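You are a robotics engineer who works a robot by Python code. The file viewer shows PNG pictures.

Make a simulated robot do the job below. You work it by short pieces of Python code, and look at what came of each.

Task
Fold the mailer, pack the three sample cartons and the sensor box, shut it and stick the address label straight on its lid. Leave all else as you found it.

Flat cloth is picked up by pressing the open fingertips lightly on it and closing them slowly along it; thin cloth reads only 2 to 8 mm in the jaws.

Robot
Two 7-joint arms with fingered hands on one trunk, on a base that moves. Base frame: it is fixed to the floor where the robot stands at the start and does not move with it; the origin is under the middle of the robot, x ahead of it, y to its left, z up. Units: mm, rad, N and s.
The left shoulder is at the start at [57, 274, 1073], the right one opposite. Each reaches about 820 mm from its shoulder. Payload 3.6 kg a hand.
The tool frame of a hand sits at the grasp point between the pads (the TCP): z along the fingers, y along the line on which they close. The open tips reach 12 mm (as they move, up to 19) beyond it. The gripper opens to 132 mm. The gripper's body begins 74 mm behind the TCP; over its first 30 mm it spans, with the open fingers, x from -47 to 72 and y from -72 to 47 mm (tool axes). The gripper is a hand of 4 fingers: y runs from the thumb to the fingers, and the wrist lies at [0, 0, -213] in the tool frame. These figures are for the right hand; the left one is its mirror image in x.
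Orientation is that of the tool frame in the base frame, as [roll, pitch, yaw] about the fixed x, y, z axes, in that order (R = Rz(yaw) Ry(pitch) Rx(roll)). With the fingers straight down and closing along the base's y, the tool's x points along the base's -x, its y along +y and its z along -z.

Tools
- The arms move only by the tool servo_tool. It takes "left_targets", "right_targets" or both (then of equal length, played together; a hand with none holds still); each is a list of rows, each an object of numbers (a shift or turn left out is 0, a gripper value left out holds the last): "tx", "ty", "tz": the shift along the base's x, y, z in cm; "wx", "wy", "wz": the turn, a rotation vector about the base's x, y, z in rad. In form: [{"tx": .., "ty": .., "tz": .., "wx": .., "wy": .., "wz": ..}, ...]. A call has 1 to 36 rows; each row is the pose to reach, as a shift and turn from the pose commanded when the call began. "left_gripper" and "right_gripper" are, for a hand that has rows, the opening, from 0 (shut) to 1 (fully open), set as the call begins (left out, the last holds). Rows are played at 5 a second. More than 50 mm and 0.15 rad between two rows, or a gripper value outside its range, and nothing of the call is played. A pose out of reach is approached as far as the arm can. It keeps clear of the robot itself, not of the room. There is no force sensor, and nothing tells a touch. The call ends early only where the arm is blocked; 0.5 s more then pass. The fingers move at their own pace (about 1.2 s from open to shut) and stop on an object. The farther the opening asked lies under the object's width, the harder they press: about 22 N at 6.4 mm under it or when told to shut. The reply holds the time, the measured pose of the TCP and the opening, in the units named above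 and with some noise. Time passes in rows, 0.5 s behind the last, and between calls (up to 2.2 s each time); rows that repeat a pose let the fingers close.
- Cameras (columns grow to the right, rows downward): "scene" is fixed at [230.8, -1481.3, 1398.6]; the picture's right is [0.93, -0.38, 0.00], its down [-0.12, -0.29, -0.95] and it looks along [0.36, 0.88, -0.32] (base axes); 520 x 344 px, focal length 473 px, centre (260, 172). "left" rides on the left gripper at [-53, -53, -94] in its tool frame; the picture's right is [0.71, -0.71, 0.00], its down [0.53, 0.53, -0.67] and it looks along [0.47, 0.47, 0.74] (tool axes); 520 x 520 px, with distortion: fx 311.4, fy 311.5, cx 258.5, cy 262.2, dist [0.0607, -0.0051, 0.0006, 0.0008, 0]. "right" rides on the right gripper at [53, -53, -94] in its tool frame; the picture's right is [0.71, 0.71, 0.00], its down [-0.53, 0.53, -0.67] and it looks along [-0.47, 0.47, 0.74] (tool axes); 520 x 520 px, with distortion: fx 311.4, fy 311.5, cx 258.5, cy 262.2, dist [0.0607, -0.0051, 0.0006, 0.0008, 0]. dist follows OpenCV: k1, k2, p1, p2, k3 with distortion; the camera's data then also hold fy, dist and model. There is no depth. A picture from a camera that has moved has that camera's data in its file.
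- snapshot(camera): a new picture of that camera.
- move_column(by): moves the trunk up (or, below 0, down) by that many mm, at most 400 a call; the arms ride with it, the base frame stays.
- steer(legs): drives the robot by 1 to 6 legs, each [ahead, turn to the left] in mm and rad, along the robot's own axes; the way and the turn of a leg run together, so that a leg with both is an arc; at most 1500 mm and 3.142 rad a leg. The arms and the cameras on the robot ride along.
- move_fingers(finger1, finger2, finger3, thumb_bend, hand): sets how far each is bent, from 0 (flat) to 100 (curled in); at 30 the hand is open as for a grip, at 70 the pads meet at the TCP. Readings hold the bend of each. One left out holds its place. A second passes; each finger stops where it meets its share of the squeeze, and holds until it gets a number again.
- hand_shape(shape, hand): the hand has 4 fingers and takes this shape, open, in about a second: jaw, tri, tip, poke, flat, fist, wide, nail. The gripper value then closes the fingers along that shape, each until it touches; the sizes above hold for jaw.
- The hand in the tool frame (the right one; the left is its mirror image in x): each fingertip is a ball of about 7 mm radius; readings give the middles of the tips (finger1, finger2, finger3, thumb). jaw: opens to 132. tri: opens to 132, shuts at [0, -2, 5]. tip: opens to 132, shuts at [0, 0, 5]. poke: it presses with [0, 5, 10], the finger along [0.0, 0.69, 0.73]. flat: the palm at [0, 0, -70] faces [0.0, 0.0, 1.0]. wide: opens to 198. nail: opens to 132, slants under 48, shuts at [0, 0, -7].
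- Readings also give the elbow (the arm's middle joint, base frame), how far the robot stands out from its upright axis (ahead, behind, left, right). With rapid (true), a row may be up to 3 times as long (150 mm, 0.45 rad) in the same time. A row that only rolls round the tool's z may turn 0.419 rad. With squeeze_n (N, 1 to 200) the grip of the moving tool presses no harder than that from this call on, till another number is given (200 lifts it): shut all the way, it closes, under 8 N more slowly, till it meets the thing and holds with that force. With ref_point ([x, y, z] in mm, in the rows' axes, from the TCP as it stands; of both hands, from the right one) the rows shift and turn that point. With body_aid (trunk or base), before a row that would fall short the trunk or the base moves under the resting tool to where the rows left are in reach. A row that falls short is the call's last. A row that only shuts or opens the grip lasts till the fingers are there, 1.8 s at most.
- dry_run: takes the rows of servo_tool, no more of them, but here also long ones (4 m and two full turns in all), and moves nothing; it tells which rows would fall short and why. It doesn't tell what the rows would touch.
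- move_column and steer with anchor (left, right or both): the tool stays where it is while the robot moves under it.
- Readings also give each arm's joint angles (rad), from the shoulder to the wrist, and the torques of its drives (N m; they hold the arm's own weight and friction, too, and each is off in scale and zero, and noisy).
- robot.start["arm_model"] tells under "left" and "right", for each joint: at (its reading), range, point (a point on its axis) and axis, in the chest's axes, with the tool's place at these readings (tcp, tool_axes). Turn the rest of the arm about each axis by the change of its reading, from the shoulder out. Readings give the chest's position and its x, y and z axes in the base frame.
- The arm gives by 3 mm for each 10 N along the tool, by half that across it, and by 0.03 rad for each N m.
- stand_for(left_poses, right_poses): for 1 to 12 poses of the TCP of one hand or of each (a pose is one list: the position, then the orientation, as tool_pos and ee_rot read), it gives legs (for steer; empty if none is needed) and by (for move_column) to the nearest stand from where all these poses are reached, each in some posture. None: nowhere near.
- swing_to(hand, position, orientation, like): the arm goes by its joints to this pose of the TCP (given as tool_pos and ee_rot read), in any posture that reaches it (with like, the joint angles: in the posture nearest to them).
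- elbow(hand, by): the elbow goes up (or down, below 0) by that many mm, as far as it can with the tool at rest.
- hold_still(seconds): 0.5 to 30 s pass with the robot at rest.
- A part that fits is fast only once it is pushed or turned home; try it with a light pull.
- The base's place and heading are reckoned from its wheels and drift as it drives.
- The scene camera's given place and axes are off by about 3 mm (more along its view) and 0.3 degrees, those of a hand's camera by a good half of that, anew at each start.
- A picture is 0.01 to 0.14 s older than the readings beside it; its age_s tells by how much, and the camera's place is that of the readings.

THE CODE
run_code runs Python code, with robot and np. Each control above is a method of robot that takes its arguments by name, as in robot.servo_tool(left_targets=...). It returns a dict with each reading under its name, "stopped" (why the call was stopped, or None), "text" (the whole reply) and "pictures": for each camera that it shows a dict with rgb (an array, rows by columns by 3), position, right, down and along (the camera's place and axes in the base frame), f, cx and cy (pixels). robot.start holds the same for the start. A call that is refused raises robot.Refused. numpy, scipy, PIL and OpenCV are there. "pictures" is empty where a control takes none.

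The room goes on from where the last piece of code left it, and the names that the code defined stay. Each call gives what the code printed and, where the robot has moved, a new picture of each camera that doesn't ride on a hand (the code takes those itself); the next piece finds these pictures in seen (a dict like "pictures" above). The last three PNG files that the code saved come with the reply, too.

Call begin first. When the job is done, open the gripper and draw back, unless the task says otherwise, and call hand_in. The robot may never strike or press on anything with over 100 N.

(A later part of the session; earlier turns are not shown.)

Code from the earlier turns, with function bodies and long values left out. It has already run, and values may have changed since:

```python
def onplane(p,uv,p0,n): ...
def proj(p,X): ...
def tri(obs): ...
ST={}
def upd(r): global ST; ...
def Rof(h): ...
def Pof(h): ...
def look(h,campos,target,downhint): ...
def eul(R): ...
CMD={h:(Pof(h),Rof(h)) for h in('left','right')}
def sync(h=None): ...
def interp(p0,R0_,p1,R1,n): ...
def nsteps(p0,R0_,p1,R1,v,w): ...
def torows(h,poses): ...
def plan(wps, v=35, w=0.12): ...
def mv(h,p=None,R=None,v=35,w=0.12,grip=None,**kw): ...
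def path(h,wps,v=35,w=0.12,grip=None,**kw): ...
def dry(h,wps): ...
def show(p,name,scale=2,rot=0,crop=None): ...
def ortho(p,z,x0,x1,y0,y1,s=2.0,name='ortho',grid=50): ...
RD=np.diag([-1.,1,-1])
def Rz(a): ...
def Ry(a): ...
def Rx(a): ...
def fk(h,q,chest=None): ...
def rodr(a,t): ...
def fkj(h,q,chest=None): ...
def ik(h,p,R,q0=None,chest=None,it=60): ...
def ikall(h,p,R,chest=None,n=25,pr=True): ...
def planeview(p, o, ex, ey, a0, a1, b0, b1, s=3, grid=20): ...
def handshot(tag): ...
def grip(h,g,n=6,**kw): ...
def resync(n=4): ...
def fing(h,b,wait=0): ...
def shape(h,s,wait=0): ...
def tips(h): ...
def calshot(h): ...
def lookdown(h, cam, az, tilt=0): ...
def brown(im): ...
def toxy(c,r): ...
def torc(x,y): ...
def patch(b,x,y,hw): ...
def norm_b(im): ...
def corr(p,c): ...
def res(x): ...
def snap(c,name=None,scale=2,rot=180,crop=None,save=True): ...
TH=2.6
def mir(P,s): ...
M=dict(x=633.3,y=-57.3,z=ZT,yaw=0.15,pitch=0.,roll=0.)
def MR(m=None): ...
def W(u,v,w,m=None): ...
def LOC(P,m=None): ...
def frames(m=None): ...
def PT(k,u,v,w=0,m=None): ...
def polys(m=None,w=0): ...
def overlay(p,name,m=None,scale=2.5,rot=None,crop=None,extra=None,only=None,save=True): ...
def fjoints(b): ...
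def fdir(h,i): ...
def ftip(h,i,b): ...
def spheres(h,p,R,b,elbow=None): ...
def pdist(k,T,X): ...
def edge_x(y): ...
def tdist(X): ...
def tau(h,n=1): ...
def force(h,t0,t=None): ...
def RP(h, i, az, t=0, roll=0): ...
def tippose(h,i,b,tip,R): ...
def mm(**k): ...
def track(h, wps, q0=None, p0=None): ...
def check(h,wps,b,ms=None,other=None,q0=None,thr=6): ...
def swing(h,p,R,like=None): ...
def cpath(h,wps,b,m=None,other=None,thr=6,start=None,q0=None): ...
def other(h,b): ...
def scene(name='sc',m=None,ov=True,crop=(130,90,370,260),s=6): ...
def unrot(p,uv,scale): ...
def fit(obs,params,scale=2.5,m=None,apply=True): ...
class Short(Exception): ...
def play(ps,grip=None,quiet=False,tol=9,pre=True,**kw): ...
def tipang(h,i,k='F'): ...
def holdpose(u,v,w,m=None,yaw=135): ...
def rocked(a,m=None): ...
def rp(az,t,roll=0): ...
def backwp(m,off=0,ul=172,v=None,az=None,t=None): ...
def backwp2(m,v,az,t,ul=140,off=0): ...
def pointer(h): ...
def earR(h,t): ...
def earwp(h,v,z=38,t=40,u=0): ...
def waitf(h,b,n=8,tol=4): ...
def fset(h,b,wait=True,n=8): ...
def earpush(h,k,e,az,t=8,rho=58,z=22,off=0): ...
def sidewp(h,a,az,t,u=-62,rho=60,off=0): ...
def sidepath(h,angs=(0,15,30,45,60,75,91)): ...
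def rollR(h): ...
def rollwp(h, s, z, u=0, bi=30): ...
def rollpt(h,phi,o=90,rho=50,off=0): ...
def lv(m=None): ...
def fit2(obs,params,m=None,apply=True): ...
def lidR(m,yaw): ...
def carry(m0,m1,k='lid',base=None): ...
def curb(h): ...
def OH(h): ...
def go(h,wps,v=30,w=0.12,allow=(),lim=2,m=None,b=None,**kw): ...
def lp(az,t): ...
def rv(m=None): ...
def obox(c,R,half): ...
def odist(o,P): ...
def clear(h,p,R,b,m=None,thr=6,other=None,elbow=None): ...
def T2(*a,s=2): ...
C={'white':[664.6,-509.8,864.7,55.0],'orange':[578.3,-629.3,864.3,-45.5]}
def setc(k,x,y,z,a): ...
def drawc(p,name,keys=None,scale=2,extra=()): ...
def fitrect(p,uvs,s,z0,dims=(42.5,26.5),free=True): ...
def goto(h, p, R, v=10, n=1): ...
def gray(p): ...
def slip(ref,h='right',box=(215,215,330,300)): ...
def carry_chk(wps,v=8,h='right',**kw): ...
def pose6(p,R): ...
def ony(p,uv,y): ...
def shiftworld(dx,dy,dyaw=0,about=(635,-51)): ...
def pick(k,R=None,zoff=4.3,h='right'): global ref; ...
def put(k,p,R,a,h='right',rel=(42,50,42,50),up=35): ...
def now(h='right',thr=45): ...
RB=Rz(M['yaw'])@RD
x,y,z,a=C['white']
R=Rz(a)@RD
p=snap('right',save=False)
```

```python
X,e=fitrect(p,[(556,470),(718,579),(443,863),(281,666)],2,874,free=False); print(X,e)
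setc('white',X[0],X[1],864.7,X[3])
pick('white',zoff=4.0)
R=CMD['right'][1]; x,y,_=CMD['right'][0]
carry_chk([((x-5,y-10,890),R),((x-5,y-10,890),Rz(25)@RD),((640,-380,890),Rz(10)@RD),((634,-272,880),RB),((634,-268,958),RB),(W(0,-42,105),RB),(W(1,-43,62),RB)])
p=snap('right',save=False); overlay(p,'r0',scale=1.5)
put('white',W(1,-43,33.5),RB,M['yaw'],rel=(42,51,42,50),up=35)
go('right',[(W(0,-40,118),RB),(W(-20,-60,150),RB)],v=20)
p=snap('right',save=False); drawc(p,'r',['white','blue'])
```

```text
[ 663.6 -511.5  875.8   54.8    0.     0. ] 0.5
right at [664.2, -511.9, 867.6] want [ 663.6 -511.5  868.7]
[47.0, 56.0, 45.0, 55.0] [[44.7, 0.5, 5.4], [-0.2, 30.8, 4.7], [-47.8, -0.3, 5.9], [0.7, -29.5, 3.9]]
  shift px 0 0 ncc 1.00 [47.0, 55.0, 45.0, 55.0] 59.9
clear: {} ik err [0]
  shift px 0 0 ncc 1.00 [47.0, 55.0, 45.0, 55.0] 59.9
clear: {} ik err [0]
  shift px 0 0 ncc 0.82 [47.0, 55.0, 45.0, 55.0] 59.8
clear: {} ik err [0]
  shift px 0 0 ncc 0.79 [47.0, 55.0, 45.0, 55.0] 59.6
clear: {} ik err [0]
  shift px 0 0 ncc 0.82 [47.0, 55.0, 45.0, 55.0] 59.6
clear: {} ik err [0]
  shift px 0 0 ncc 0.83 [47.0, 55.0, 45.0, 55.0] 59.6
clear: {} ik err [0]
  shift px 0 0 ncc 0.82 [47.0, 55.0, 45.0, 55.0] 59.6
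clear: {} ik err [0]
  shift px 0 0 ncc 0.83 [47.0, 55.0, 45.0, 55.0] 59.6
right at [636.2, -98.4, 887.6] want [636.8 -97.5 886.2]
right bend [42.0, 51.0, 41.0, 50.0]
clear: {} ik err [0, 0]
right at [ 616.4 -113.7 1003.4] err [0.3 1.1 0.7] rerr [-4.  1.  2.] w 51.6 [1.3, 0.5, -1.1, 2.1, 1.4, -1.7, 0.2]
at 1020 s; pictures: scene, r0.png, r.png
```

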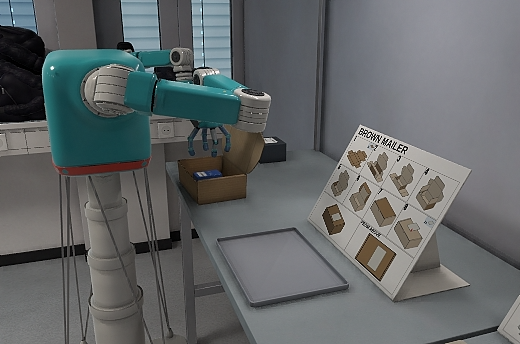

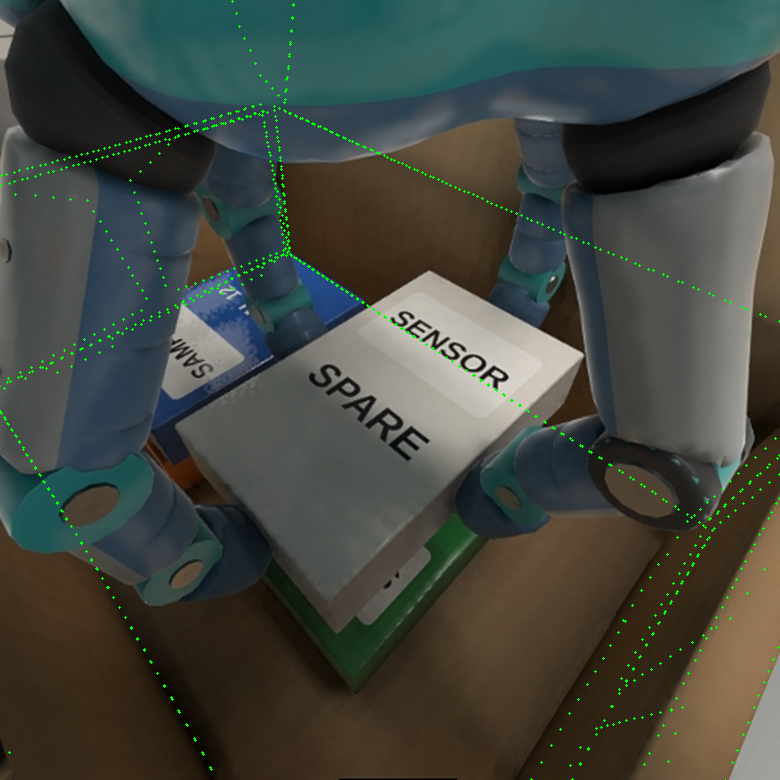

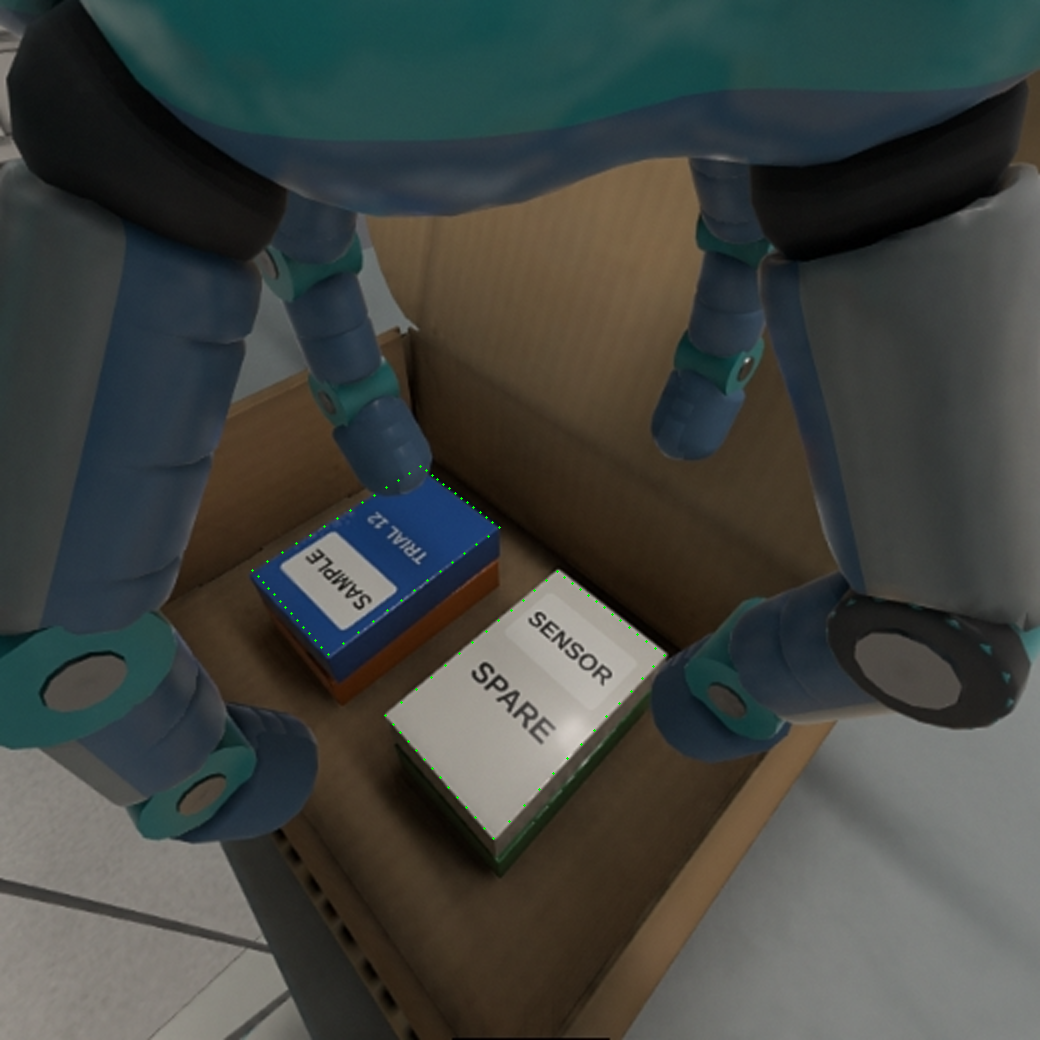

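```python
def flappose(h,phi,m=None,s0=110,d0=45,beta=18,lag=0,back=0):
    k,sg=('dL',1) if h=='left' else ('dR',-1)
    m1=dict(m or M); m1[k]=phi; m2=dict(m1); m2[k]=phi-lag
    tip=PT(k,151.7+s0,sg*(110.3+d0),-TH/2,m1)
    Rf=frames(m2)[k][0]; es=Rf[:,0]; ed=sg*Rf[:,1]; n=Rf[:,2]   # n: inner face normal
    z=-(np.cos(np.radians(beta))*es+np.sin(np.radians(beta))*ed)
    cam=-n; side=np.cross(z,cam)
    # camera direction in tool: right (1,-1)/sqrt2, left (-1,-1)/sqrt2
    c=np.array([-sg,-1,0])/np.sqrt(2); zt=np.array([0,0,1.]); Tt=np.c_[c,np.cross(zt,c),zt]
    R=np.c_[cam,side,z]@Tt.T
    return tip-(5+back)*z,R
LAG=lambda phi: max(0,phi-95)*0.4
for h in ('left','right'):
    print(h)
    phis=[0,30,60,90,105,120]
    wps=[flappose(h,0,back=60)]+[flappose(h,f,lag=LAG(f)) for f in phis]
    tr=track(h,wps)
    for f,(p_,R_),t in zip([0]+phis,wps,tr):
        m=mm(dL=f,dR=f); o=spheres(OH(h),*flappose(OH(h),f,lag=LAG(f)),[70]*4)
        print(f,np.round(p_),'e%.0f'%t[1],np.round(t[0],1).tolist(),clear(h,p_,R_,[70]*4,m,12,o,t[2][3]))
print(ST['arm_model']['right'].keys() if 'arm_model' in ST else '')
```

```text
left
0 [ 774.  123. 1088.] e0 [1.3, 0.8, -0.9, 1.4, 1.9, -1.8, -3.0] []
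0 [ 755.  104. 1034.] e0 [1.2, 0.8, -1.0, 1.5, 1.9, -1.7, -2.9] ['dL/f2.3 -4']
30 [ 733.   98. 1042.] e0 [1.3, 0.9, -1.0, 1.7, 1.8, -1.5, -2.3] ['dL/f0.3 -4']
60 [ 717.   81. 1048.] e0 [1.4, 0.9, -1.2, 1.9, 1.7, -1.5, -1.6] ['dL/f2.3 -4']
90 [ 712.   57. 1050.] e0 [1.6, 0.8, -1.3, 1.8, 1.7, -1.5, -1.0] ['dL/f0.3 -4']
105 [ 713.   45. 1049.] e0 [1.6, 0.7, -1.4, 1.8, 1.7, -1.5, -0.8] ['dL/f3.3 -4']
120 [ 718.   34. 1048.] e0 [1.7, 0.7, -1.5, 1.7, 1.8, -1.5, -0.6] ['lid/f2.0 11', 'tuck/f2.0 11', 'dL/f1.3 -5', 'HAND wr-213/wr-213 18']
right
0 [ 780. -227. 1088.] e2 [1.2, 0.6, -0.7, 1.3, 1.7, -2.0, -3.0] []
0 [ 760. -209. 1034.] e0 [1.1, 0.7, -0.8, 1.4, 1.7, -1.8, -3.0] ['dR/f3.3 -4']
30 [ 738. -203. 1042.] e0 [1.2, 0.8, -1.0, 1.7, 1.8, -1.6, -2.3] ['dR/f0.3 -4']
60 [ 722. -187. 1048.] e0 [1.4, 0.9, -1.1, 1.8, 1.7, -1.5, -1.6] ['dR/f3.3 -4']
90 [ 716. -163. 1050.] e0 [1.6, 0.8, -1.3, 1.8, 1.7, -1.5, -1.0] ['dR/f3.3 -4']
105 [ 717. -151. 1049.] e0 [1.6, 0.7, -1.4, 1.7, 1.7, -1.5, -0.8] ['dR/f3.3 -4']
120 [ 721. -140. 1048.] e0 [1.7, 0.6, -1.4, 1.7, 1.8, -1.5, -0.7] ['lid/f2.0 11', 'tuck/f2.0 11', 'dR/f3.3 -5', 'HAND wr-213/wr-213 18']
dict_keys(['at', 'range', 'point', 'axis', 'slides', 'tcp', 'tool_axes'])
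at 1020 s; pictures: none, as the robot has not moved
```

```python
def pinchR(h,z,cam):
    sg=1 if h=='left' else -1
    z=z/np.linalg.norm(z); cam=cam-z*(cam@z); cam=cam/np.linalg.norm(cam)
    c=np.array([-sg,-1,0])/np.sqrt(2); zt=np.array([0,0,1.])
    return np.c_[cam,np.cross(z,cam),z]@np.c_[c,np.cross(zt,c),zt].T
def flappose(h,phi,m=None,s0=110,d0=45,beta=18,lag=0,back=0):
    k,sg=('dL',1) if h=='left' else ('dR',-1)
    m1=dict(m or M); m1[k]=phi; m2=dict(m1); m2[k]=phi-lag
    tip=PT(k,151.7+s0,sg*(110.3+d0),-TH/2,m1)
    Rf=frames(m2)[k][0]; es=Rf[:,0]; ed=sg*Rf[:,1]
    z=-(np.cos(np.radians(beta))*es+np.sin(np.radians(beta))*ed)
    return tip-(5+back)*z,pinchR(h,z,ed)
print(np.round(ST['arm_model']['right']['range'],2).tolist())
for h in ('left','right'):
    print(h)
    phis=[0,30,60,90,105,120,128]
    wps=[flappose(h,0,back=60)]+[flappose(h,f,lag=LAG(f)) for f in phis]
    tr=track(h,wps)
    for f,(p_,R_),t in zip([0]+phis,wps,tr):
        m=mm(dL=f,dR=f); o=spheres(OH(h),*flappose(OH(h),f,lag=LAG(f)),[70]*4)
        print(f,np.round(p_),'e%.0f'%t[1],np.round(t[0],1).tolist(),clear(h,p_,R_,[70]*4,m,12,o,t[2][3]))
shape('left','jaw',0.5); grip('left',0.4); grip('right',0.4)
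pL,RL=flappose('left',0,back=60); pR,RR=flappose('right',0,back=60)
go('right',[((620,-200,1060),RB),((680,-290,1100),RR),(pR+[0,-25,10],RR),(pR,RR)],v=30)
go('left',[((720,220,1100),RL),(pL+[0,25,10],RL),(pL,RL)],v=30)
pr=snap('right',save=False); overlay(pr,'r',scale=2)
pl=snap('left',save=False); overlay(pl,'l',scale=2)
```

```text
[[-1.15, 2.97], [-0.4, 2.57], [-2.57, 2.57], [0.03, 2.51], [-2.86, 2.86], [-2.01, 2.01], [-3.0, 3.0]]
left
0 [ 774.  123. 1088.] e0 [1.3, 0.8, -1.0, 1.4, 2.0, -1.7, -1.4] []
0 [ 755.  104. 1034.] e0 [1.3, 0.8, -1.1, 1.5, 1.9, -1.6, -1.4] ['dL/f1.3 -4']
30 [ 733.   98. 1042.] e0 [1.4, 0.9, -1.2, 1.7, 1.9, -1.4, -0.7] ['dL/f3.3 -4']
60 [ 717.   81. 1048.] e0 [1.5, 0.9, -1.3, 1.9, 1.8, -1.4, -0.0] ['dL/f1.3 -4']
90 [ 712.   57. 1050.] e0 [1.6, 0.8, -1.4, 1.8, 1.8, -1.4, 0.6] ['dL/f3.3 -4']
105 [ 713.   45. 1049.] e0 [1.7, 0.7, -1.5, 1.8, 1.8, -1.5, 0.8] ['dL/f2.3 -4']
120 [ 718.   34. 1048.] e0 [1.7, 0.7, -1.5, 1.7, 1.8, -1.5, 0.9] ['lid/f1.0 11', 'tuck/f1.0 11', 'dL/f0.3 -5', 'HAND wr-213/wr-213 18']
128 [ 721.   29. 1047.] e0 [1.7, 0.6, -1.5, 1.7, 1.8, -1.5, 1.0] ['lid/f1.0 6', 'tuck/f1.0 6', 'dL/f2.3 -5', 'HAND wr-213/wr-213 -3']
right
0 [ 780. -227. 1088.] e0 [1.4, 0.8, -1.1, 1.3, 2.0, -1.7, -1.5] []
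0 [ 760. -209. 1034.] e0 [1.3, 0.8, -1.2, 1.4, 2.0, -1.6, -1.5] ['dR/f2.3 -4']
30 [ 738. -203. 1042.] e0 [1.4, 0.9, -1.3, 1.7, 1.9, -1.4, -0.8] ['dR/f3.3 -4']
60 [ 722. -187. 1048.] e0 [1.5, 0.9, -1.4, 1.8, 1.8, -1.4, -0.1] ['dR/f2.3 -4']
90 [ 716. -163. 1050.] e0 [1.7, 0.8, -1.5, 1.8, 1.8, -1.4, 0.5] ['dR/f2.3 -4']
105 [ 717. -151. 1049.] e0 [1.7, 0.7, -1.5, 1.7, 1.8, -1.4, 0.7] ['dR/f2.3 -4']
120 [ 721. -140. 1048.] e0 [1.8, 0.6, -1.5, 1.7, 1.8, -1.5, 0.9] ['lid/f1.0 11', 'tuck/f1.0 11', 'dR/f2.3 -5', 'HAND wr-213/wr-213 18']
128 [ 724. -135. 1047.] e0 [1.8, 0.6, -1.6, 1.6, 1.8, -1.5, 0.9] ['lid/f1.0 6', 'tuck/f1.0 6', 'dR/f0.3 -5', 'HAND wr-213/wr-213 -3']
clear: {} ik err [0, 0, 0, 0]
right at [ 780.4 -226.1 1087.8] err [0.4 1.3 0.2] rerr [-5.  3.  4.] w 53.5 [1.4, 0.8, -1.0, 1.3, 1.9, -1.8, -1.5]
clear: {} ik err [0, 0, 0]
left at [ 772.1  123.7 1086.8] err [-1.8  0.4 -0.8] rerr [1. 1. 1.] w 52.5 [1.3, 0.8, -0.9, 1.4, 1.9, -1.8, -1.4]
at 1033 s; pictures: scene, r.png, l.png
```

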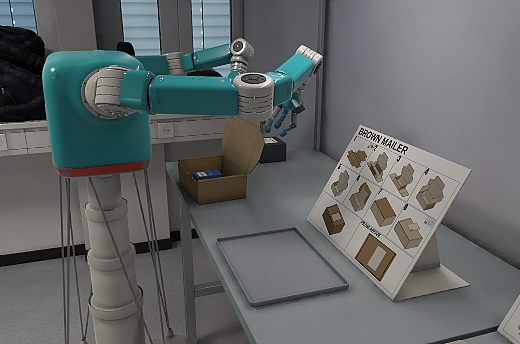

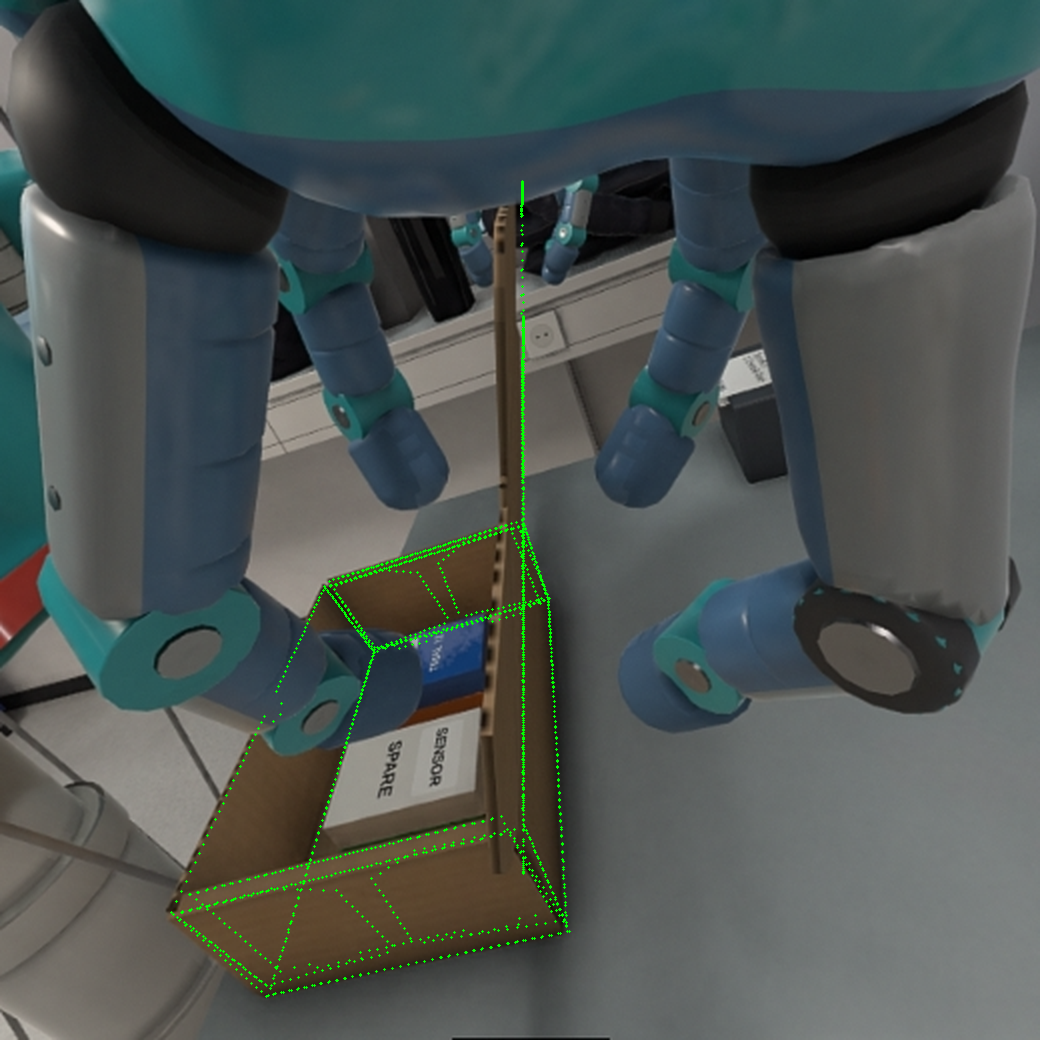

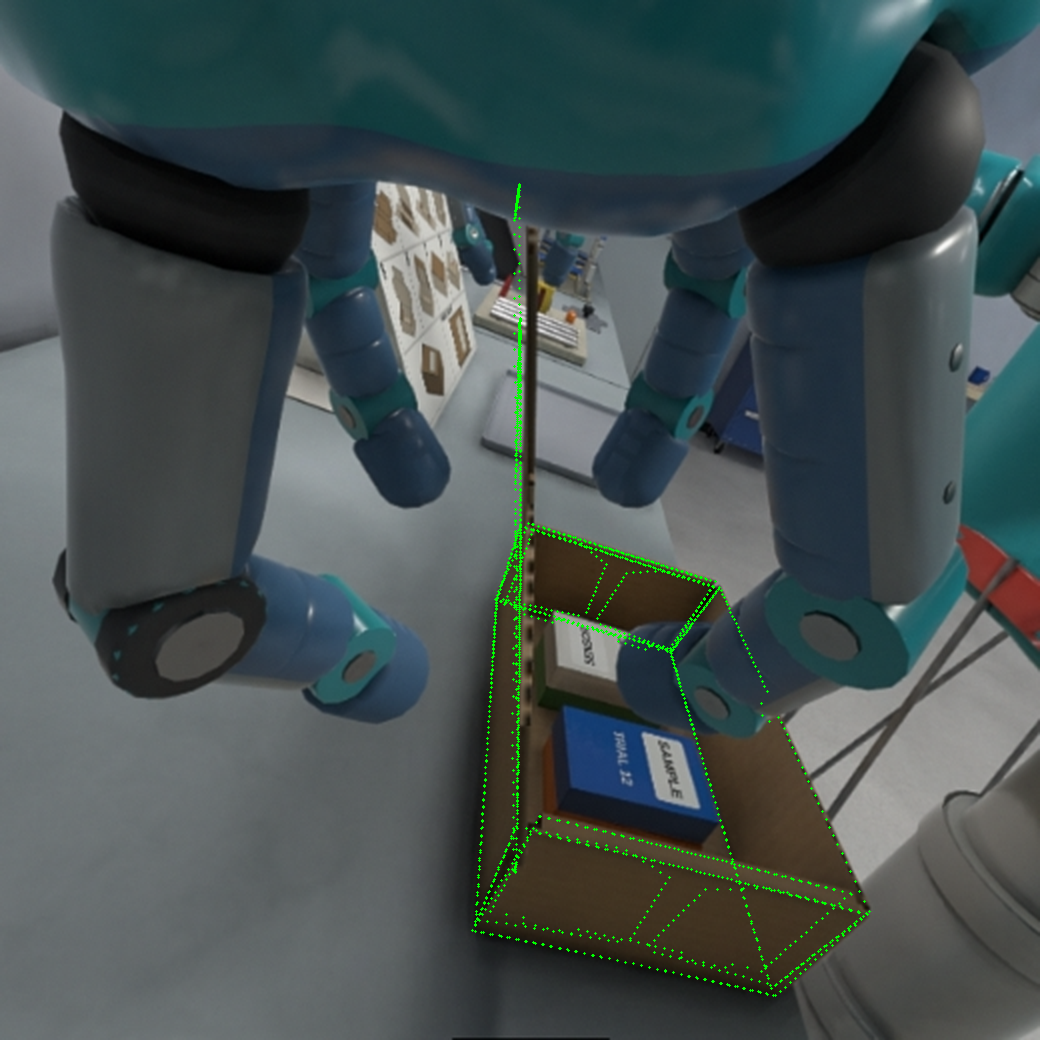

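```python
M.update(lid=-13.5)
def both(wl,wr,v=20,w=0.1,**kw): return play(plan({'left':wl,'right':wr},v,w),**kw)
both([flappose('left',0,back=30),flappose('left',2)],[flappose('right',3,back=30),flappose('right',4)],v=12)
play({h:[CMD[h]]*10 for h in CMD},{'left':0.0,'right':0.0},squeeze_n=200,quiet=True)
print(ST['left_grip_width'],ST['right_grip_width'],ST['left_bend'],ST['right_bend'])
fs=[10,20,30,40,50]
both([flappose('left',f) for f in fs],[flappose('right',f) for f in fs],v=10,w=0.09)
M.update(dL=50,dR=50)
print(ST['left_grip_width'],ST['right_grip_width'])
pr=snap('right',save=False); overlay(pr,'r',scale=2)
pl=snap('left',save=False); overlay(pl,'l',scale=2)
scene('sc',crop=(150,80,330,220),s=7)
```

```text
left at [ 751.1  103.7 1035.7] err [ 0.7 -0.7  0.2] rerr [-3.  1.  5.] w 52.5 [1.2, 0.8, -0.9, 1.5, 1.8, -1.7, -1.3]
right at [ 754.6 -208.1 1036. ] err [ 0.3  1.1 -0. ] rerr [-1.  3.  4.] w 53.5 [1.2, 0.8, -1.0, 1.5, 1.8, -1.7, -1.3]
4.6 6.7 [70.0, 70.0, 70.0, 68.0] [70.0, 70.0, 70.0, 68.0]
left at [ 718.1   89.5 1046.2] err [-0.3  2.3 -0.1] rerr [-5. -6.  3.] w 4.6 [1.3, 0.9, -1.0, 1.9, 1.7, -1.5, -0.2]
right at [ 724.5 -193.8 1046.4] err [ 1.2 -0.6  0.1] rerr [2. 4. 4.] w 6.4 [1.3, 0.9, -1.1, 1.8, 1.7, -1.5, -0.3]
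4.6 6.4
at 1041 s; pictures: scene, r.png, l.png, sc.png
```

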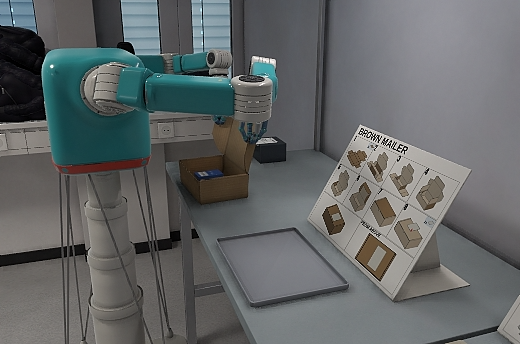

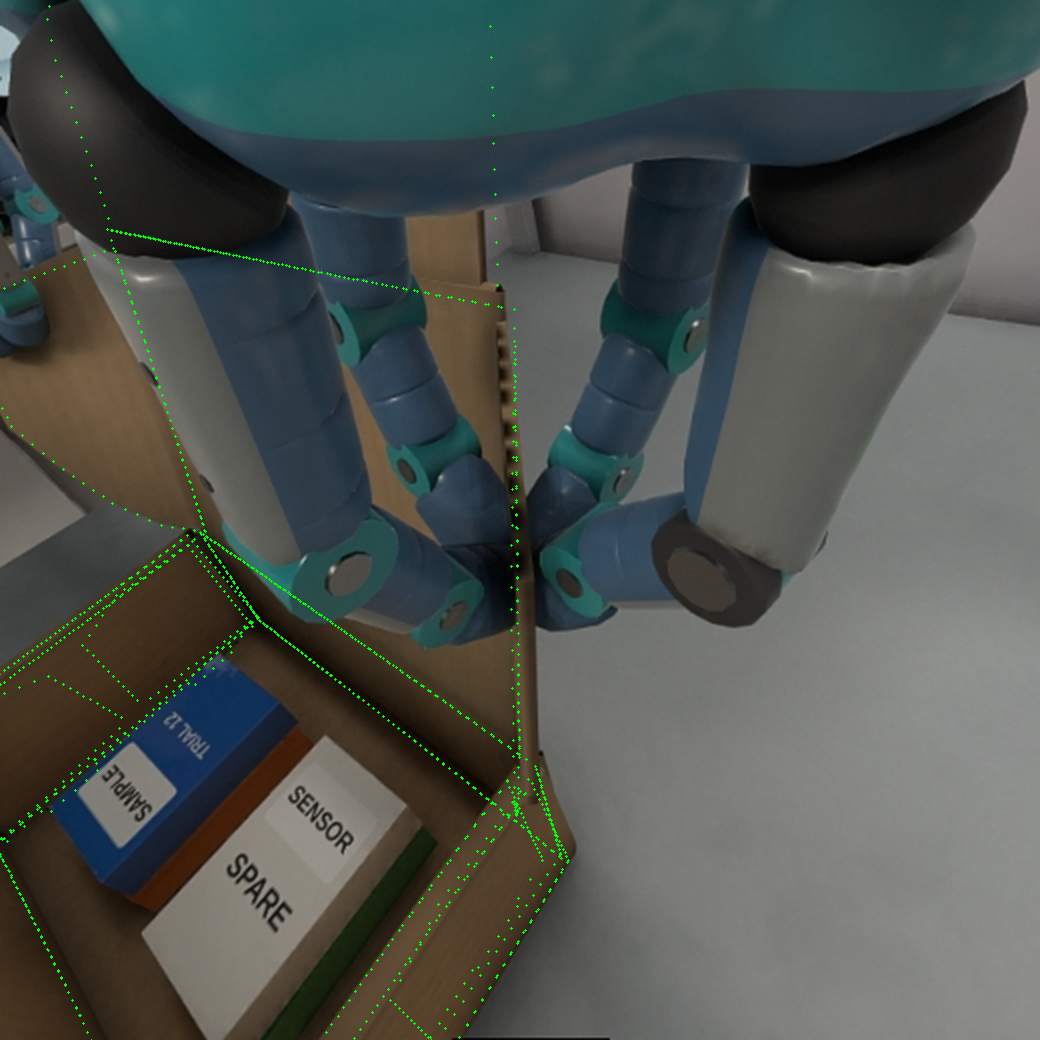

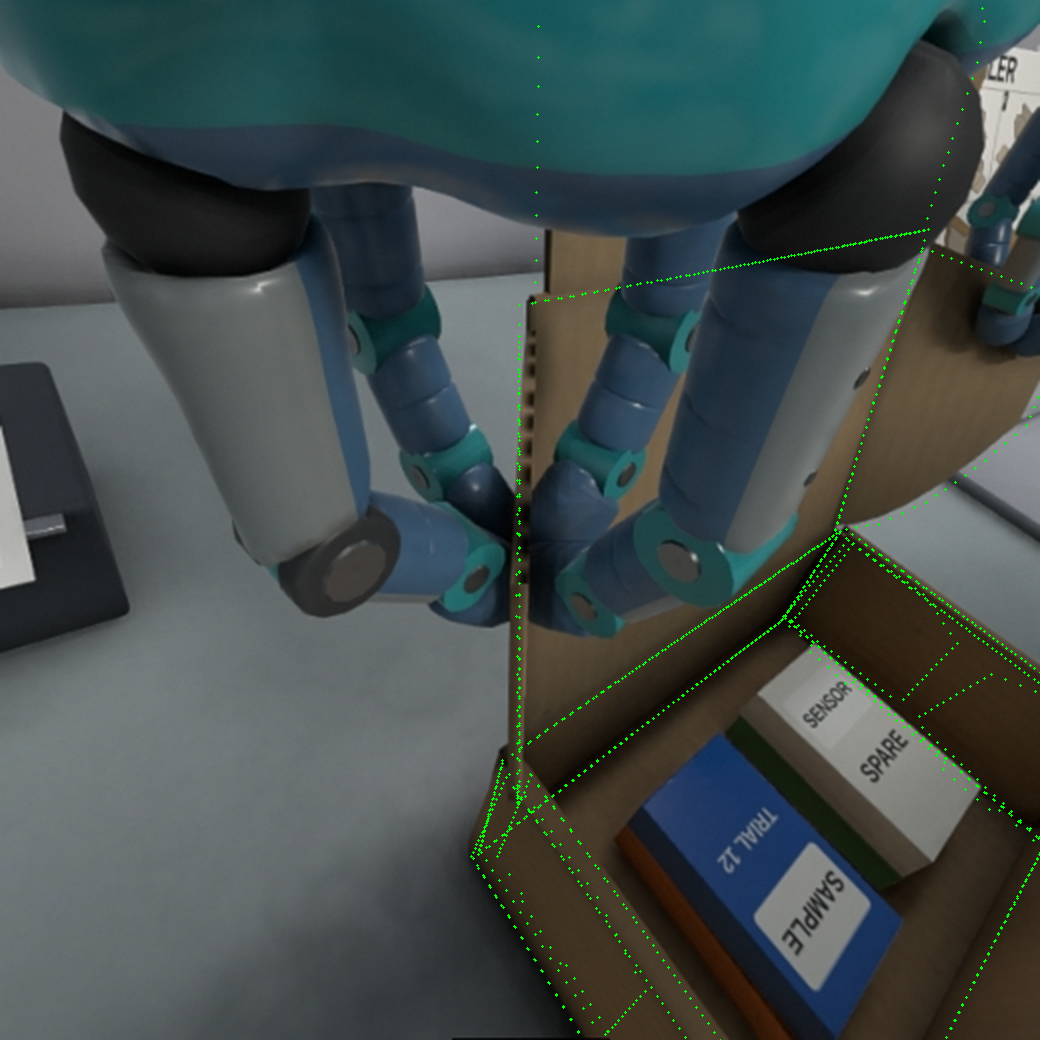

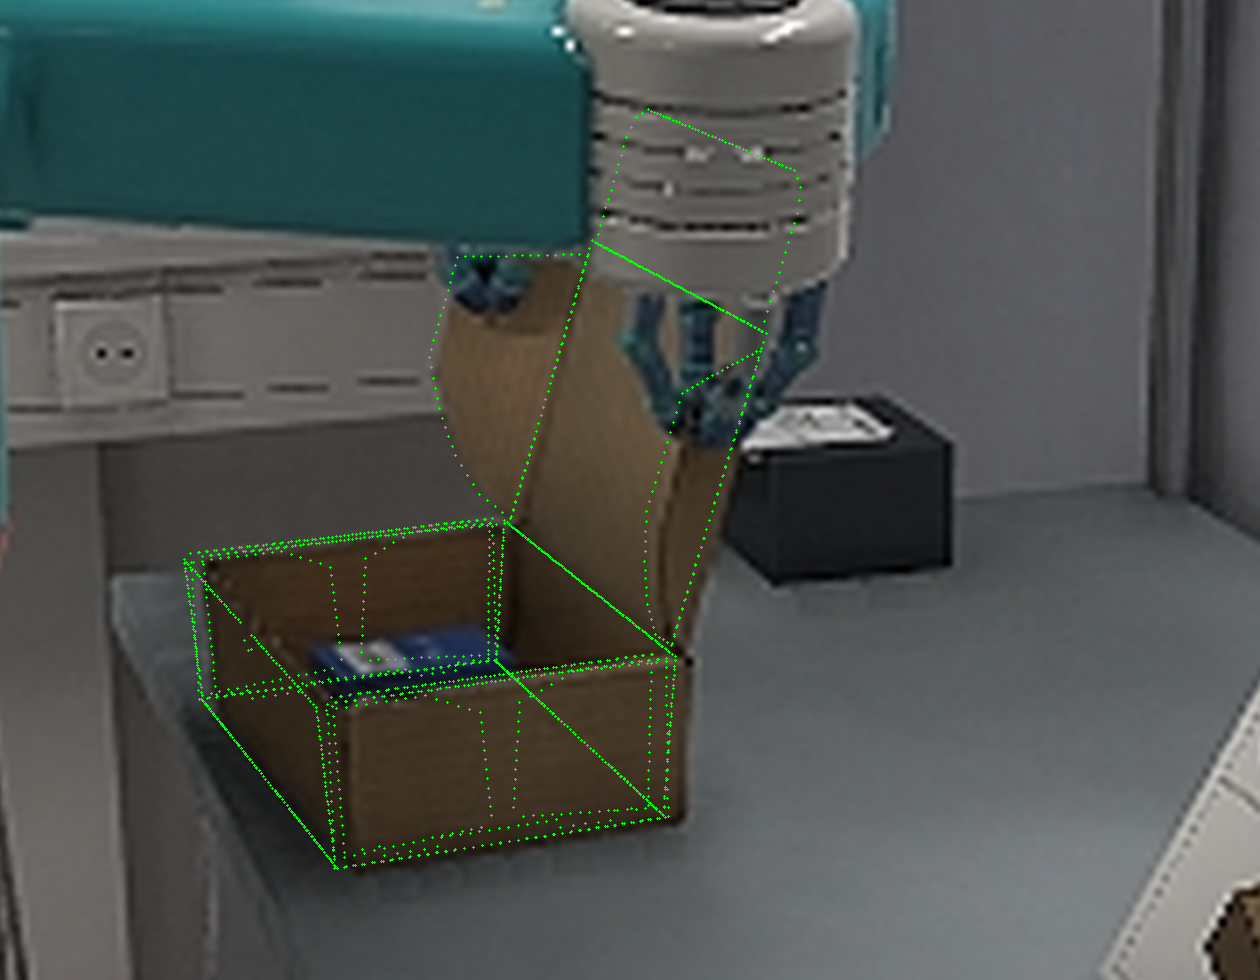

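```python
fs=[60,70,80,90,100]
both([flappose('left',f,lag=LAG(f)) for f in fs],[flappose('right',f,lag=LAG(f)) for f in fs],v=10,w=0.09)
fs=[107,114,120]
both([flappose('left',f,lag=LAG(f)) for f in fs],[flappose('right',f,lag=LAG(f)) for f in fs],v=6,w=0.06)
M.update(dL=120,dR=120)
print(ST['left_grip_width'],ST['right_grip_width'],ST['time_s'])
pr=snap('right',save=False); overlay(pr,'r',scale=2)
pl=snap('left',save=False); overlay(pl,'l',scale=2)
scene('sc',crop=(150,30,330,220),s=6)
```

```text
left at [ 707.5   50.5 1050.2] err [-1.9  1.4  0.7] rerr [ 2. -4.  7.] w 4.5 [1.4, 0.7, -1.1, 1.8, 1.6, -1.7, 0.8]
right at [ 713.8 -157.  1048.8] err [ 0.9 -1.6 -0.7] rerr [-2.  5. -7.] w 6.4 [1.5, 0.7, -1.2, 1.8, 1.6, -1.7, 0.7]
left at [ 714.7   38.1 1048.4] err [-0.1  3.9  0.6] rerr [14. -4. 22.] w 4.5 [1.5, 0.6, -1.2, 1.7, 1.6, -1.8, 1.0]
right at [ 719.6 -143.5 1048. ] err [ 1.8 -3.2  0.2] rerr [ -7.  -2. -17.] w 6.3 [1.5, 0.6, -1.2, 1.7, 1.6, -1.7, 0.9]
4.5 6.3 1045.4
at 1045 s; pictures: scene, r.png, l.png, sc.png
```

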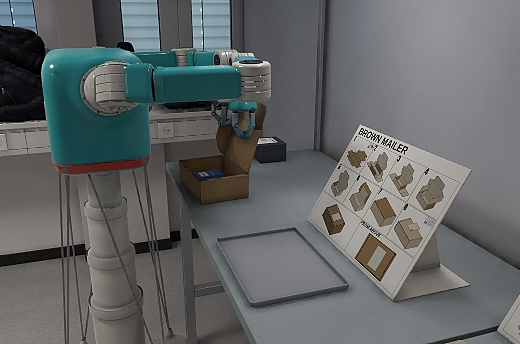

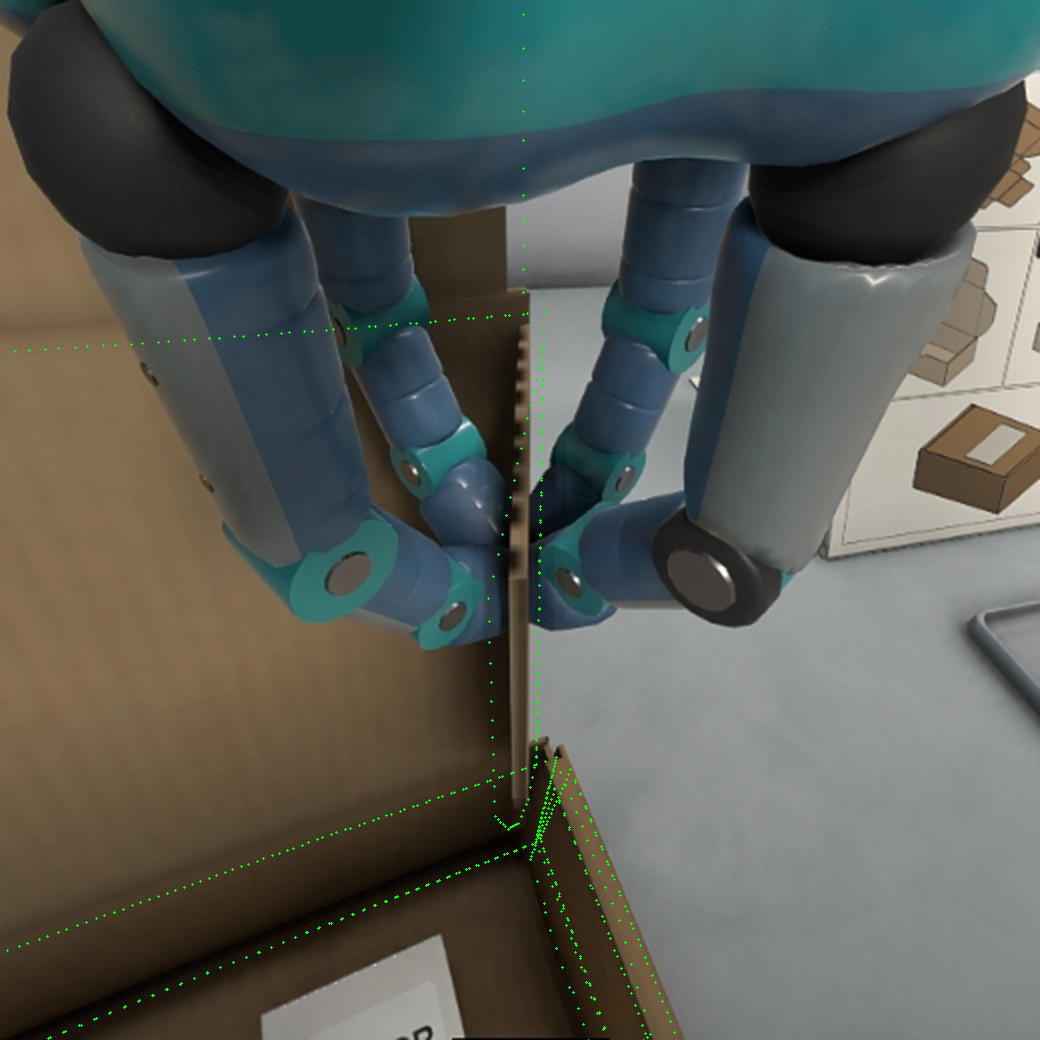

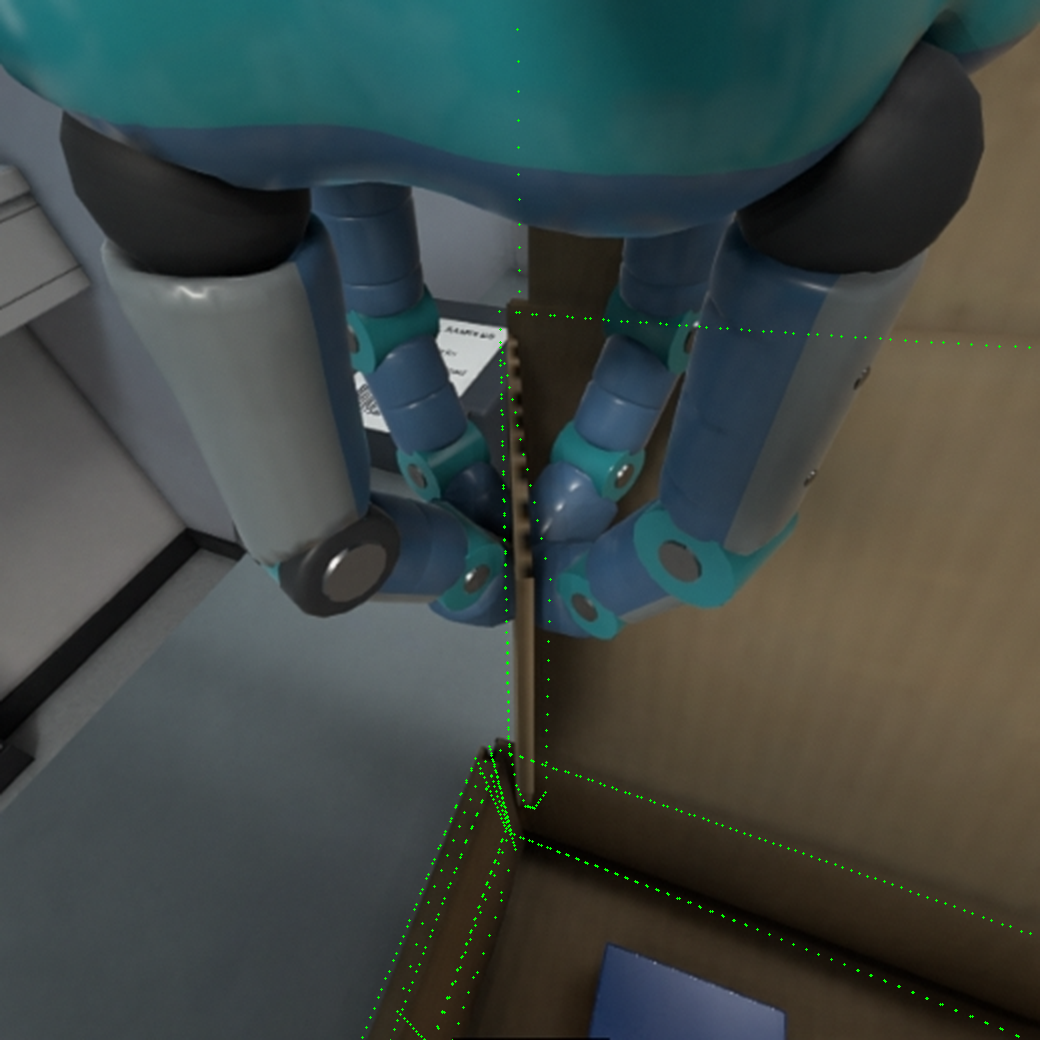

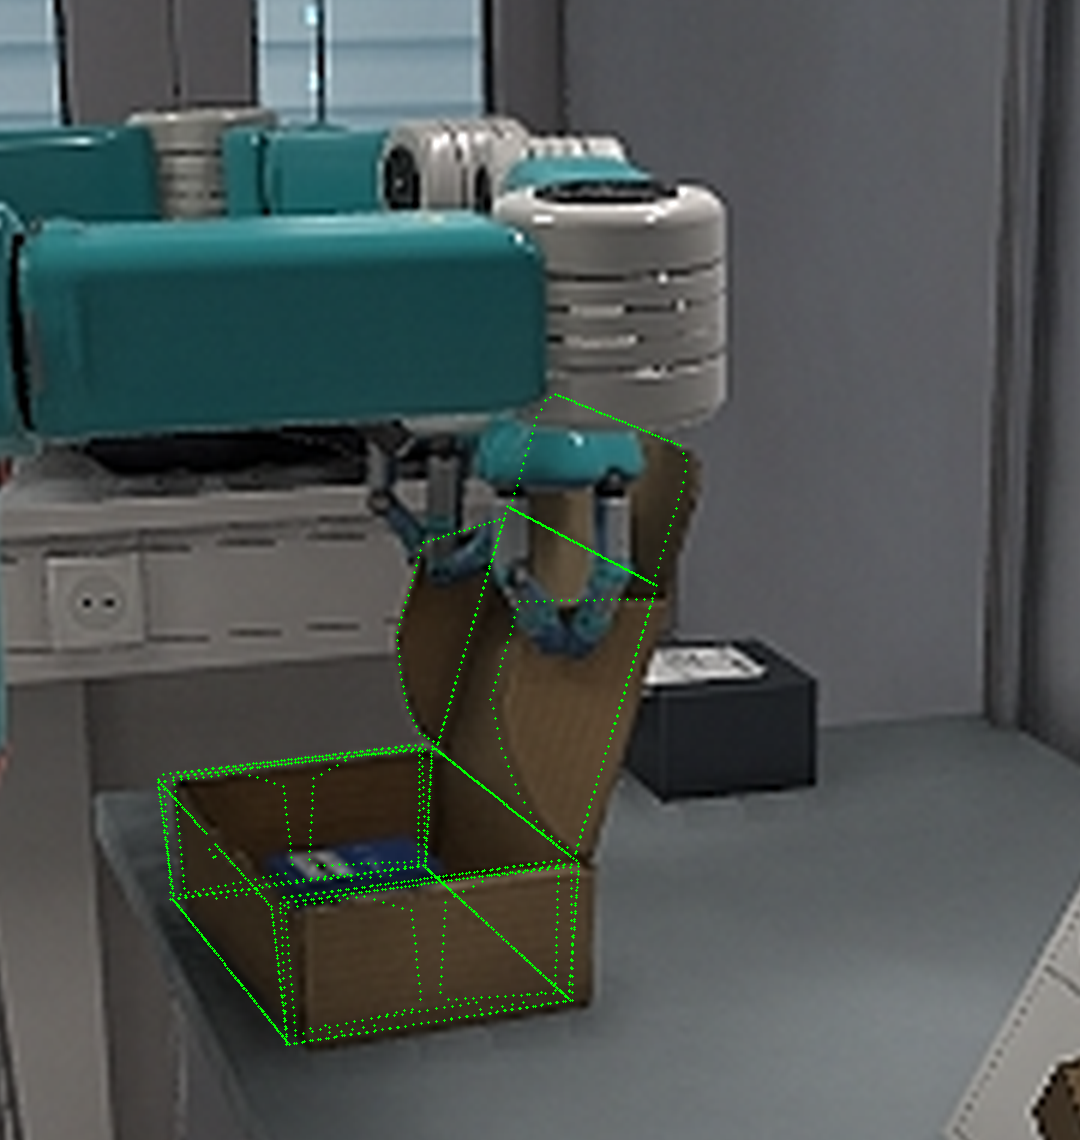

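```python
both([flappose('left',112),flappose('left',121)],[flappose('right',108),flappose('right',102)],v=5,w=0.05)
upd(robot.hold_still(seconds=8))
pl=snap('left',save=False); overlay(pl,'l0',mm(dL=121,dR=102),scale=1.5)
both([flappose('left',111),flappose('left',102)],[flappose('right',111),flappose('right',121)],v=5,w=0.05)
upd(robot.hold_still(seconds=8))
both([flappose('left',99),flappose('left',96)],[flappose('right',108),flappose('right',96)],v=5,w=0.05)
play({h:[CMD[h]]*7 for h in CMD},{'left':0.3,'right':0.3},quiet=True)
M.update(dL=96,dR=96)
upd(robot.hold_still(seconds=1.5))
pr=snap('right',save=False); overlay(pr,'r',scale=2)
pl=snap('left',save=False); overlay(pl,'l',scale=2)
```

```text
left at [ 714.2   34.5 1049. ] err [-1.1  1.3  1.4] rerr [-3. -3. -3.] w 4.5 [1.5, 0.6, -1.2, 1.7, 1.6, -1.7, 1.2]
right at [ 714.6 -153.3 1049. ] err [ 1.4  0.5 -0.4] rerr [-2.  4.  2.] w 6.4 [1.5, 0.7, -1.2, 1.8, 1.6, -1.7, 0.8]
left at [ 707.8   47.8 1049.6] err [-1.9  0.4  0.2] rerr [-3.  1. -2.] w 4.0 [1.5, 0.7, -1.2, 1.8, 1.6, -1.7, 0.9]
right at [ 720.2 -139.3 1046.5] err [ 1.9  0.1 -1.1] rerr [1. 2. 1.] w 6.7 [1.5, 0.5, -1.2, 1.6, 1.6, -1.8, 1.1]
left at [ 707.3   51.6 1048.5] err [-1.6 -0.6 -1.2] rerr [-5.  3.  3.] w 4.0 [1.4, 0.7, -1.2, 1.8, 1.6, -1.6, 0.8]
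right at [ 712.3 -159.3 1049.8] err [-0.3 -0.7  0.1] rerr [-5.  2. -4.] w 6.7 [1.4, 0.7, -1.2, 1.8, 1.6, -1.7, 0.7]
at 1072 s; pictures: scene, l0.png, r.png, l.png
```

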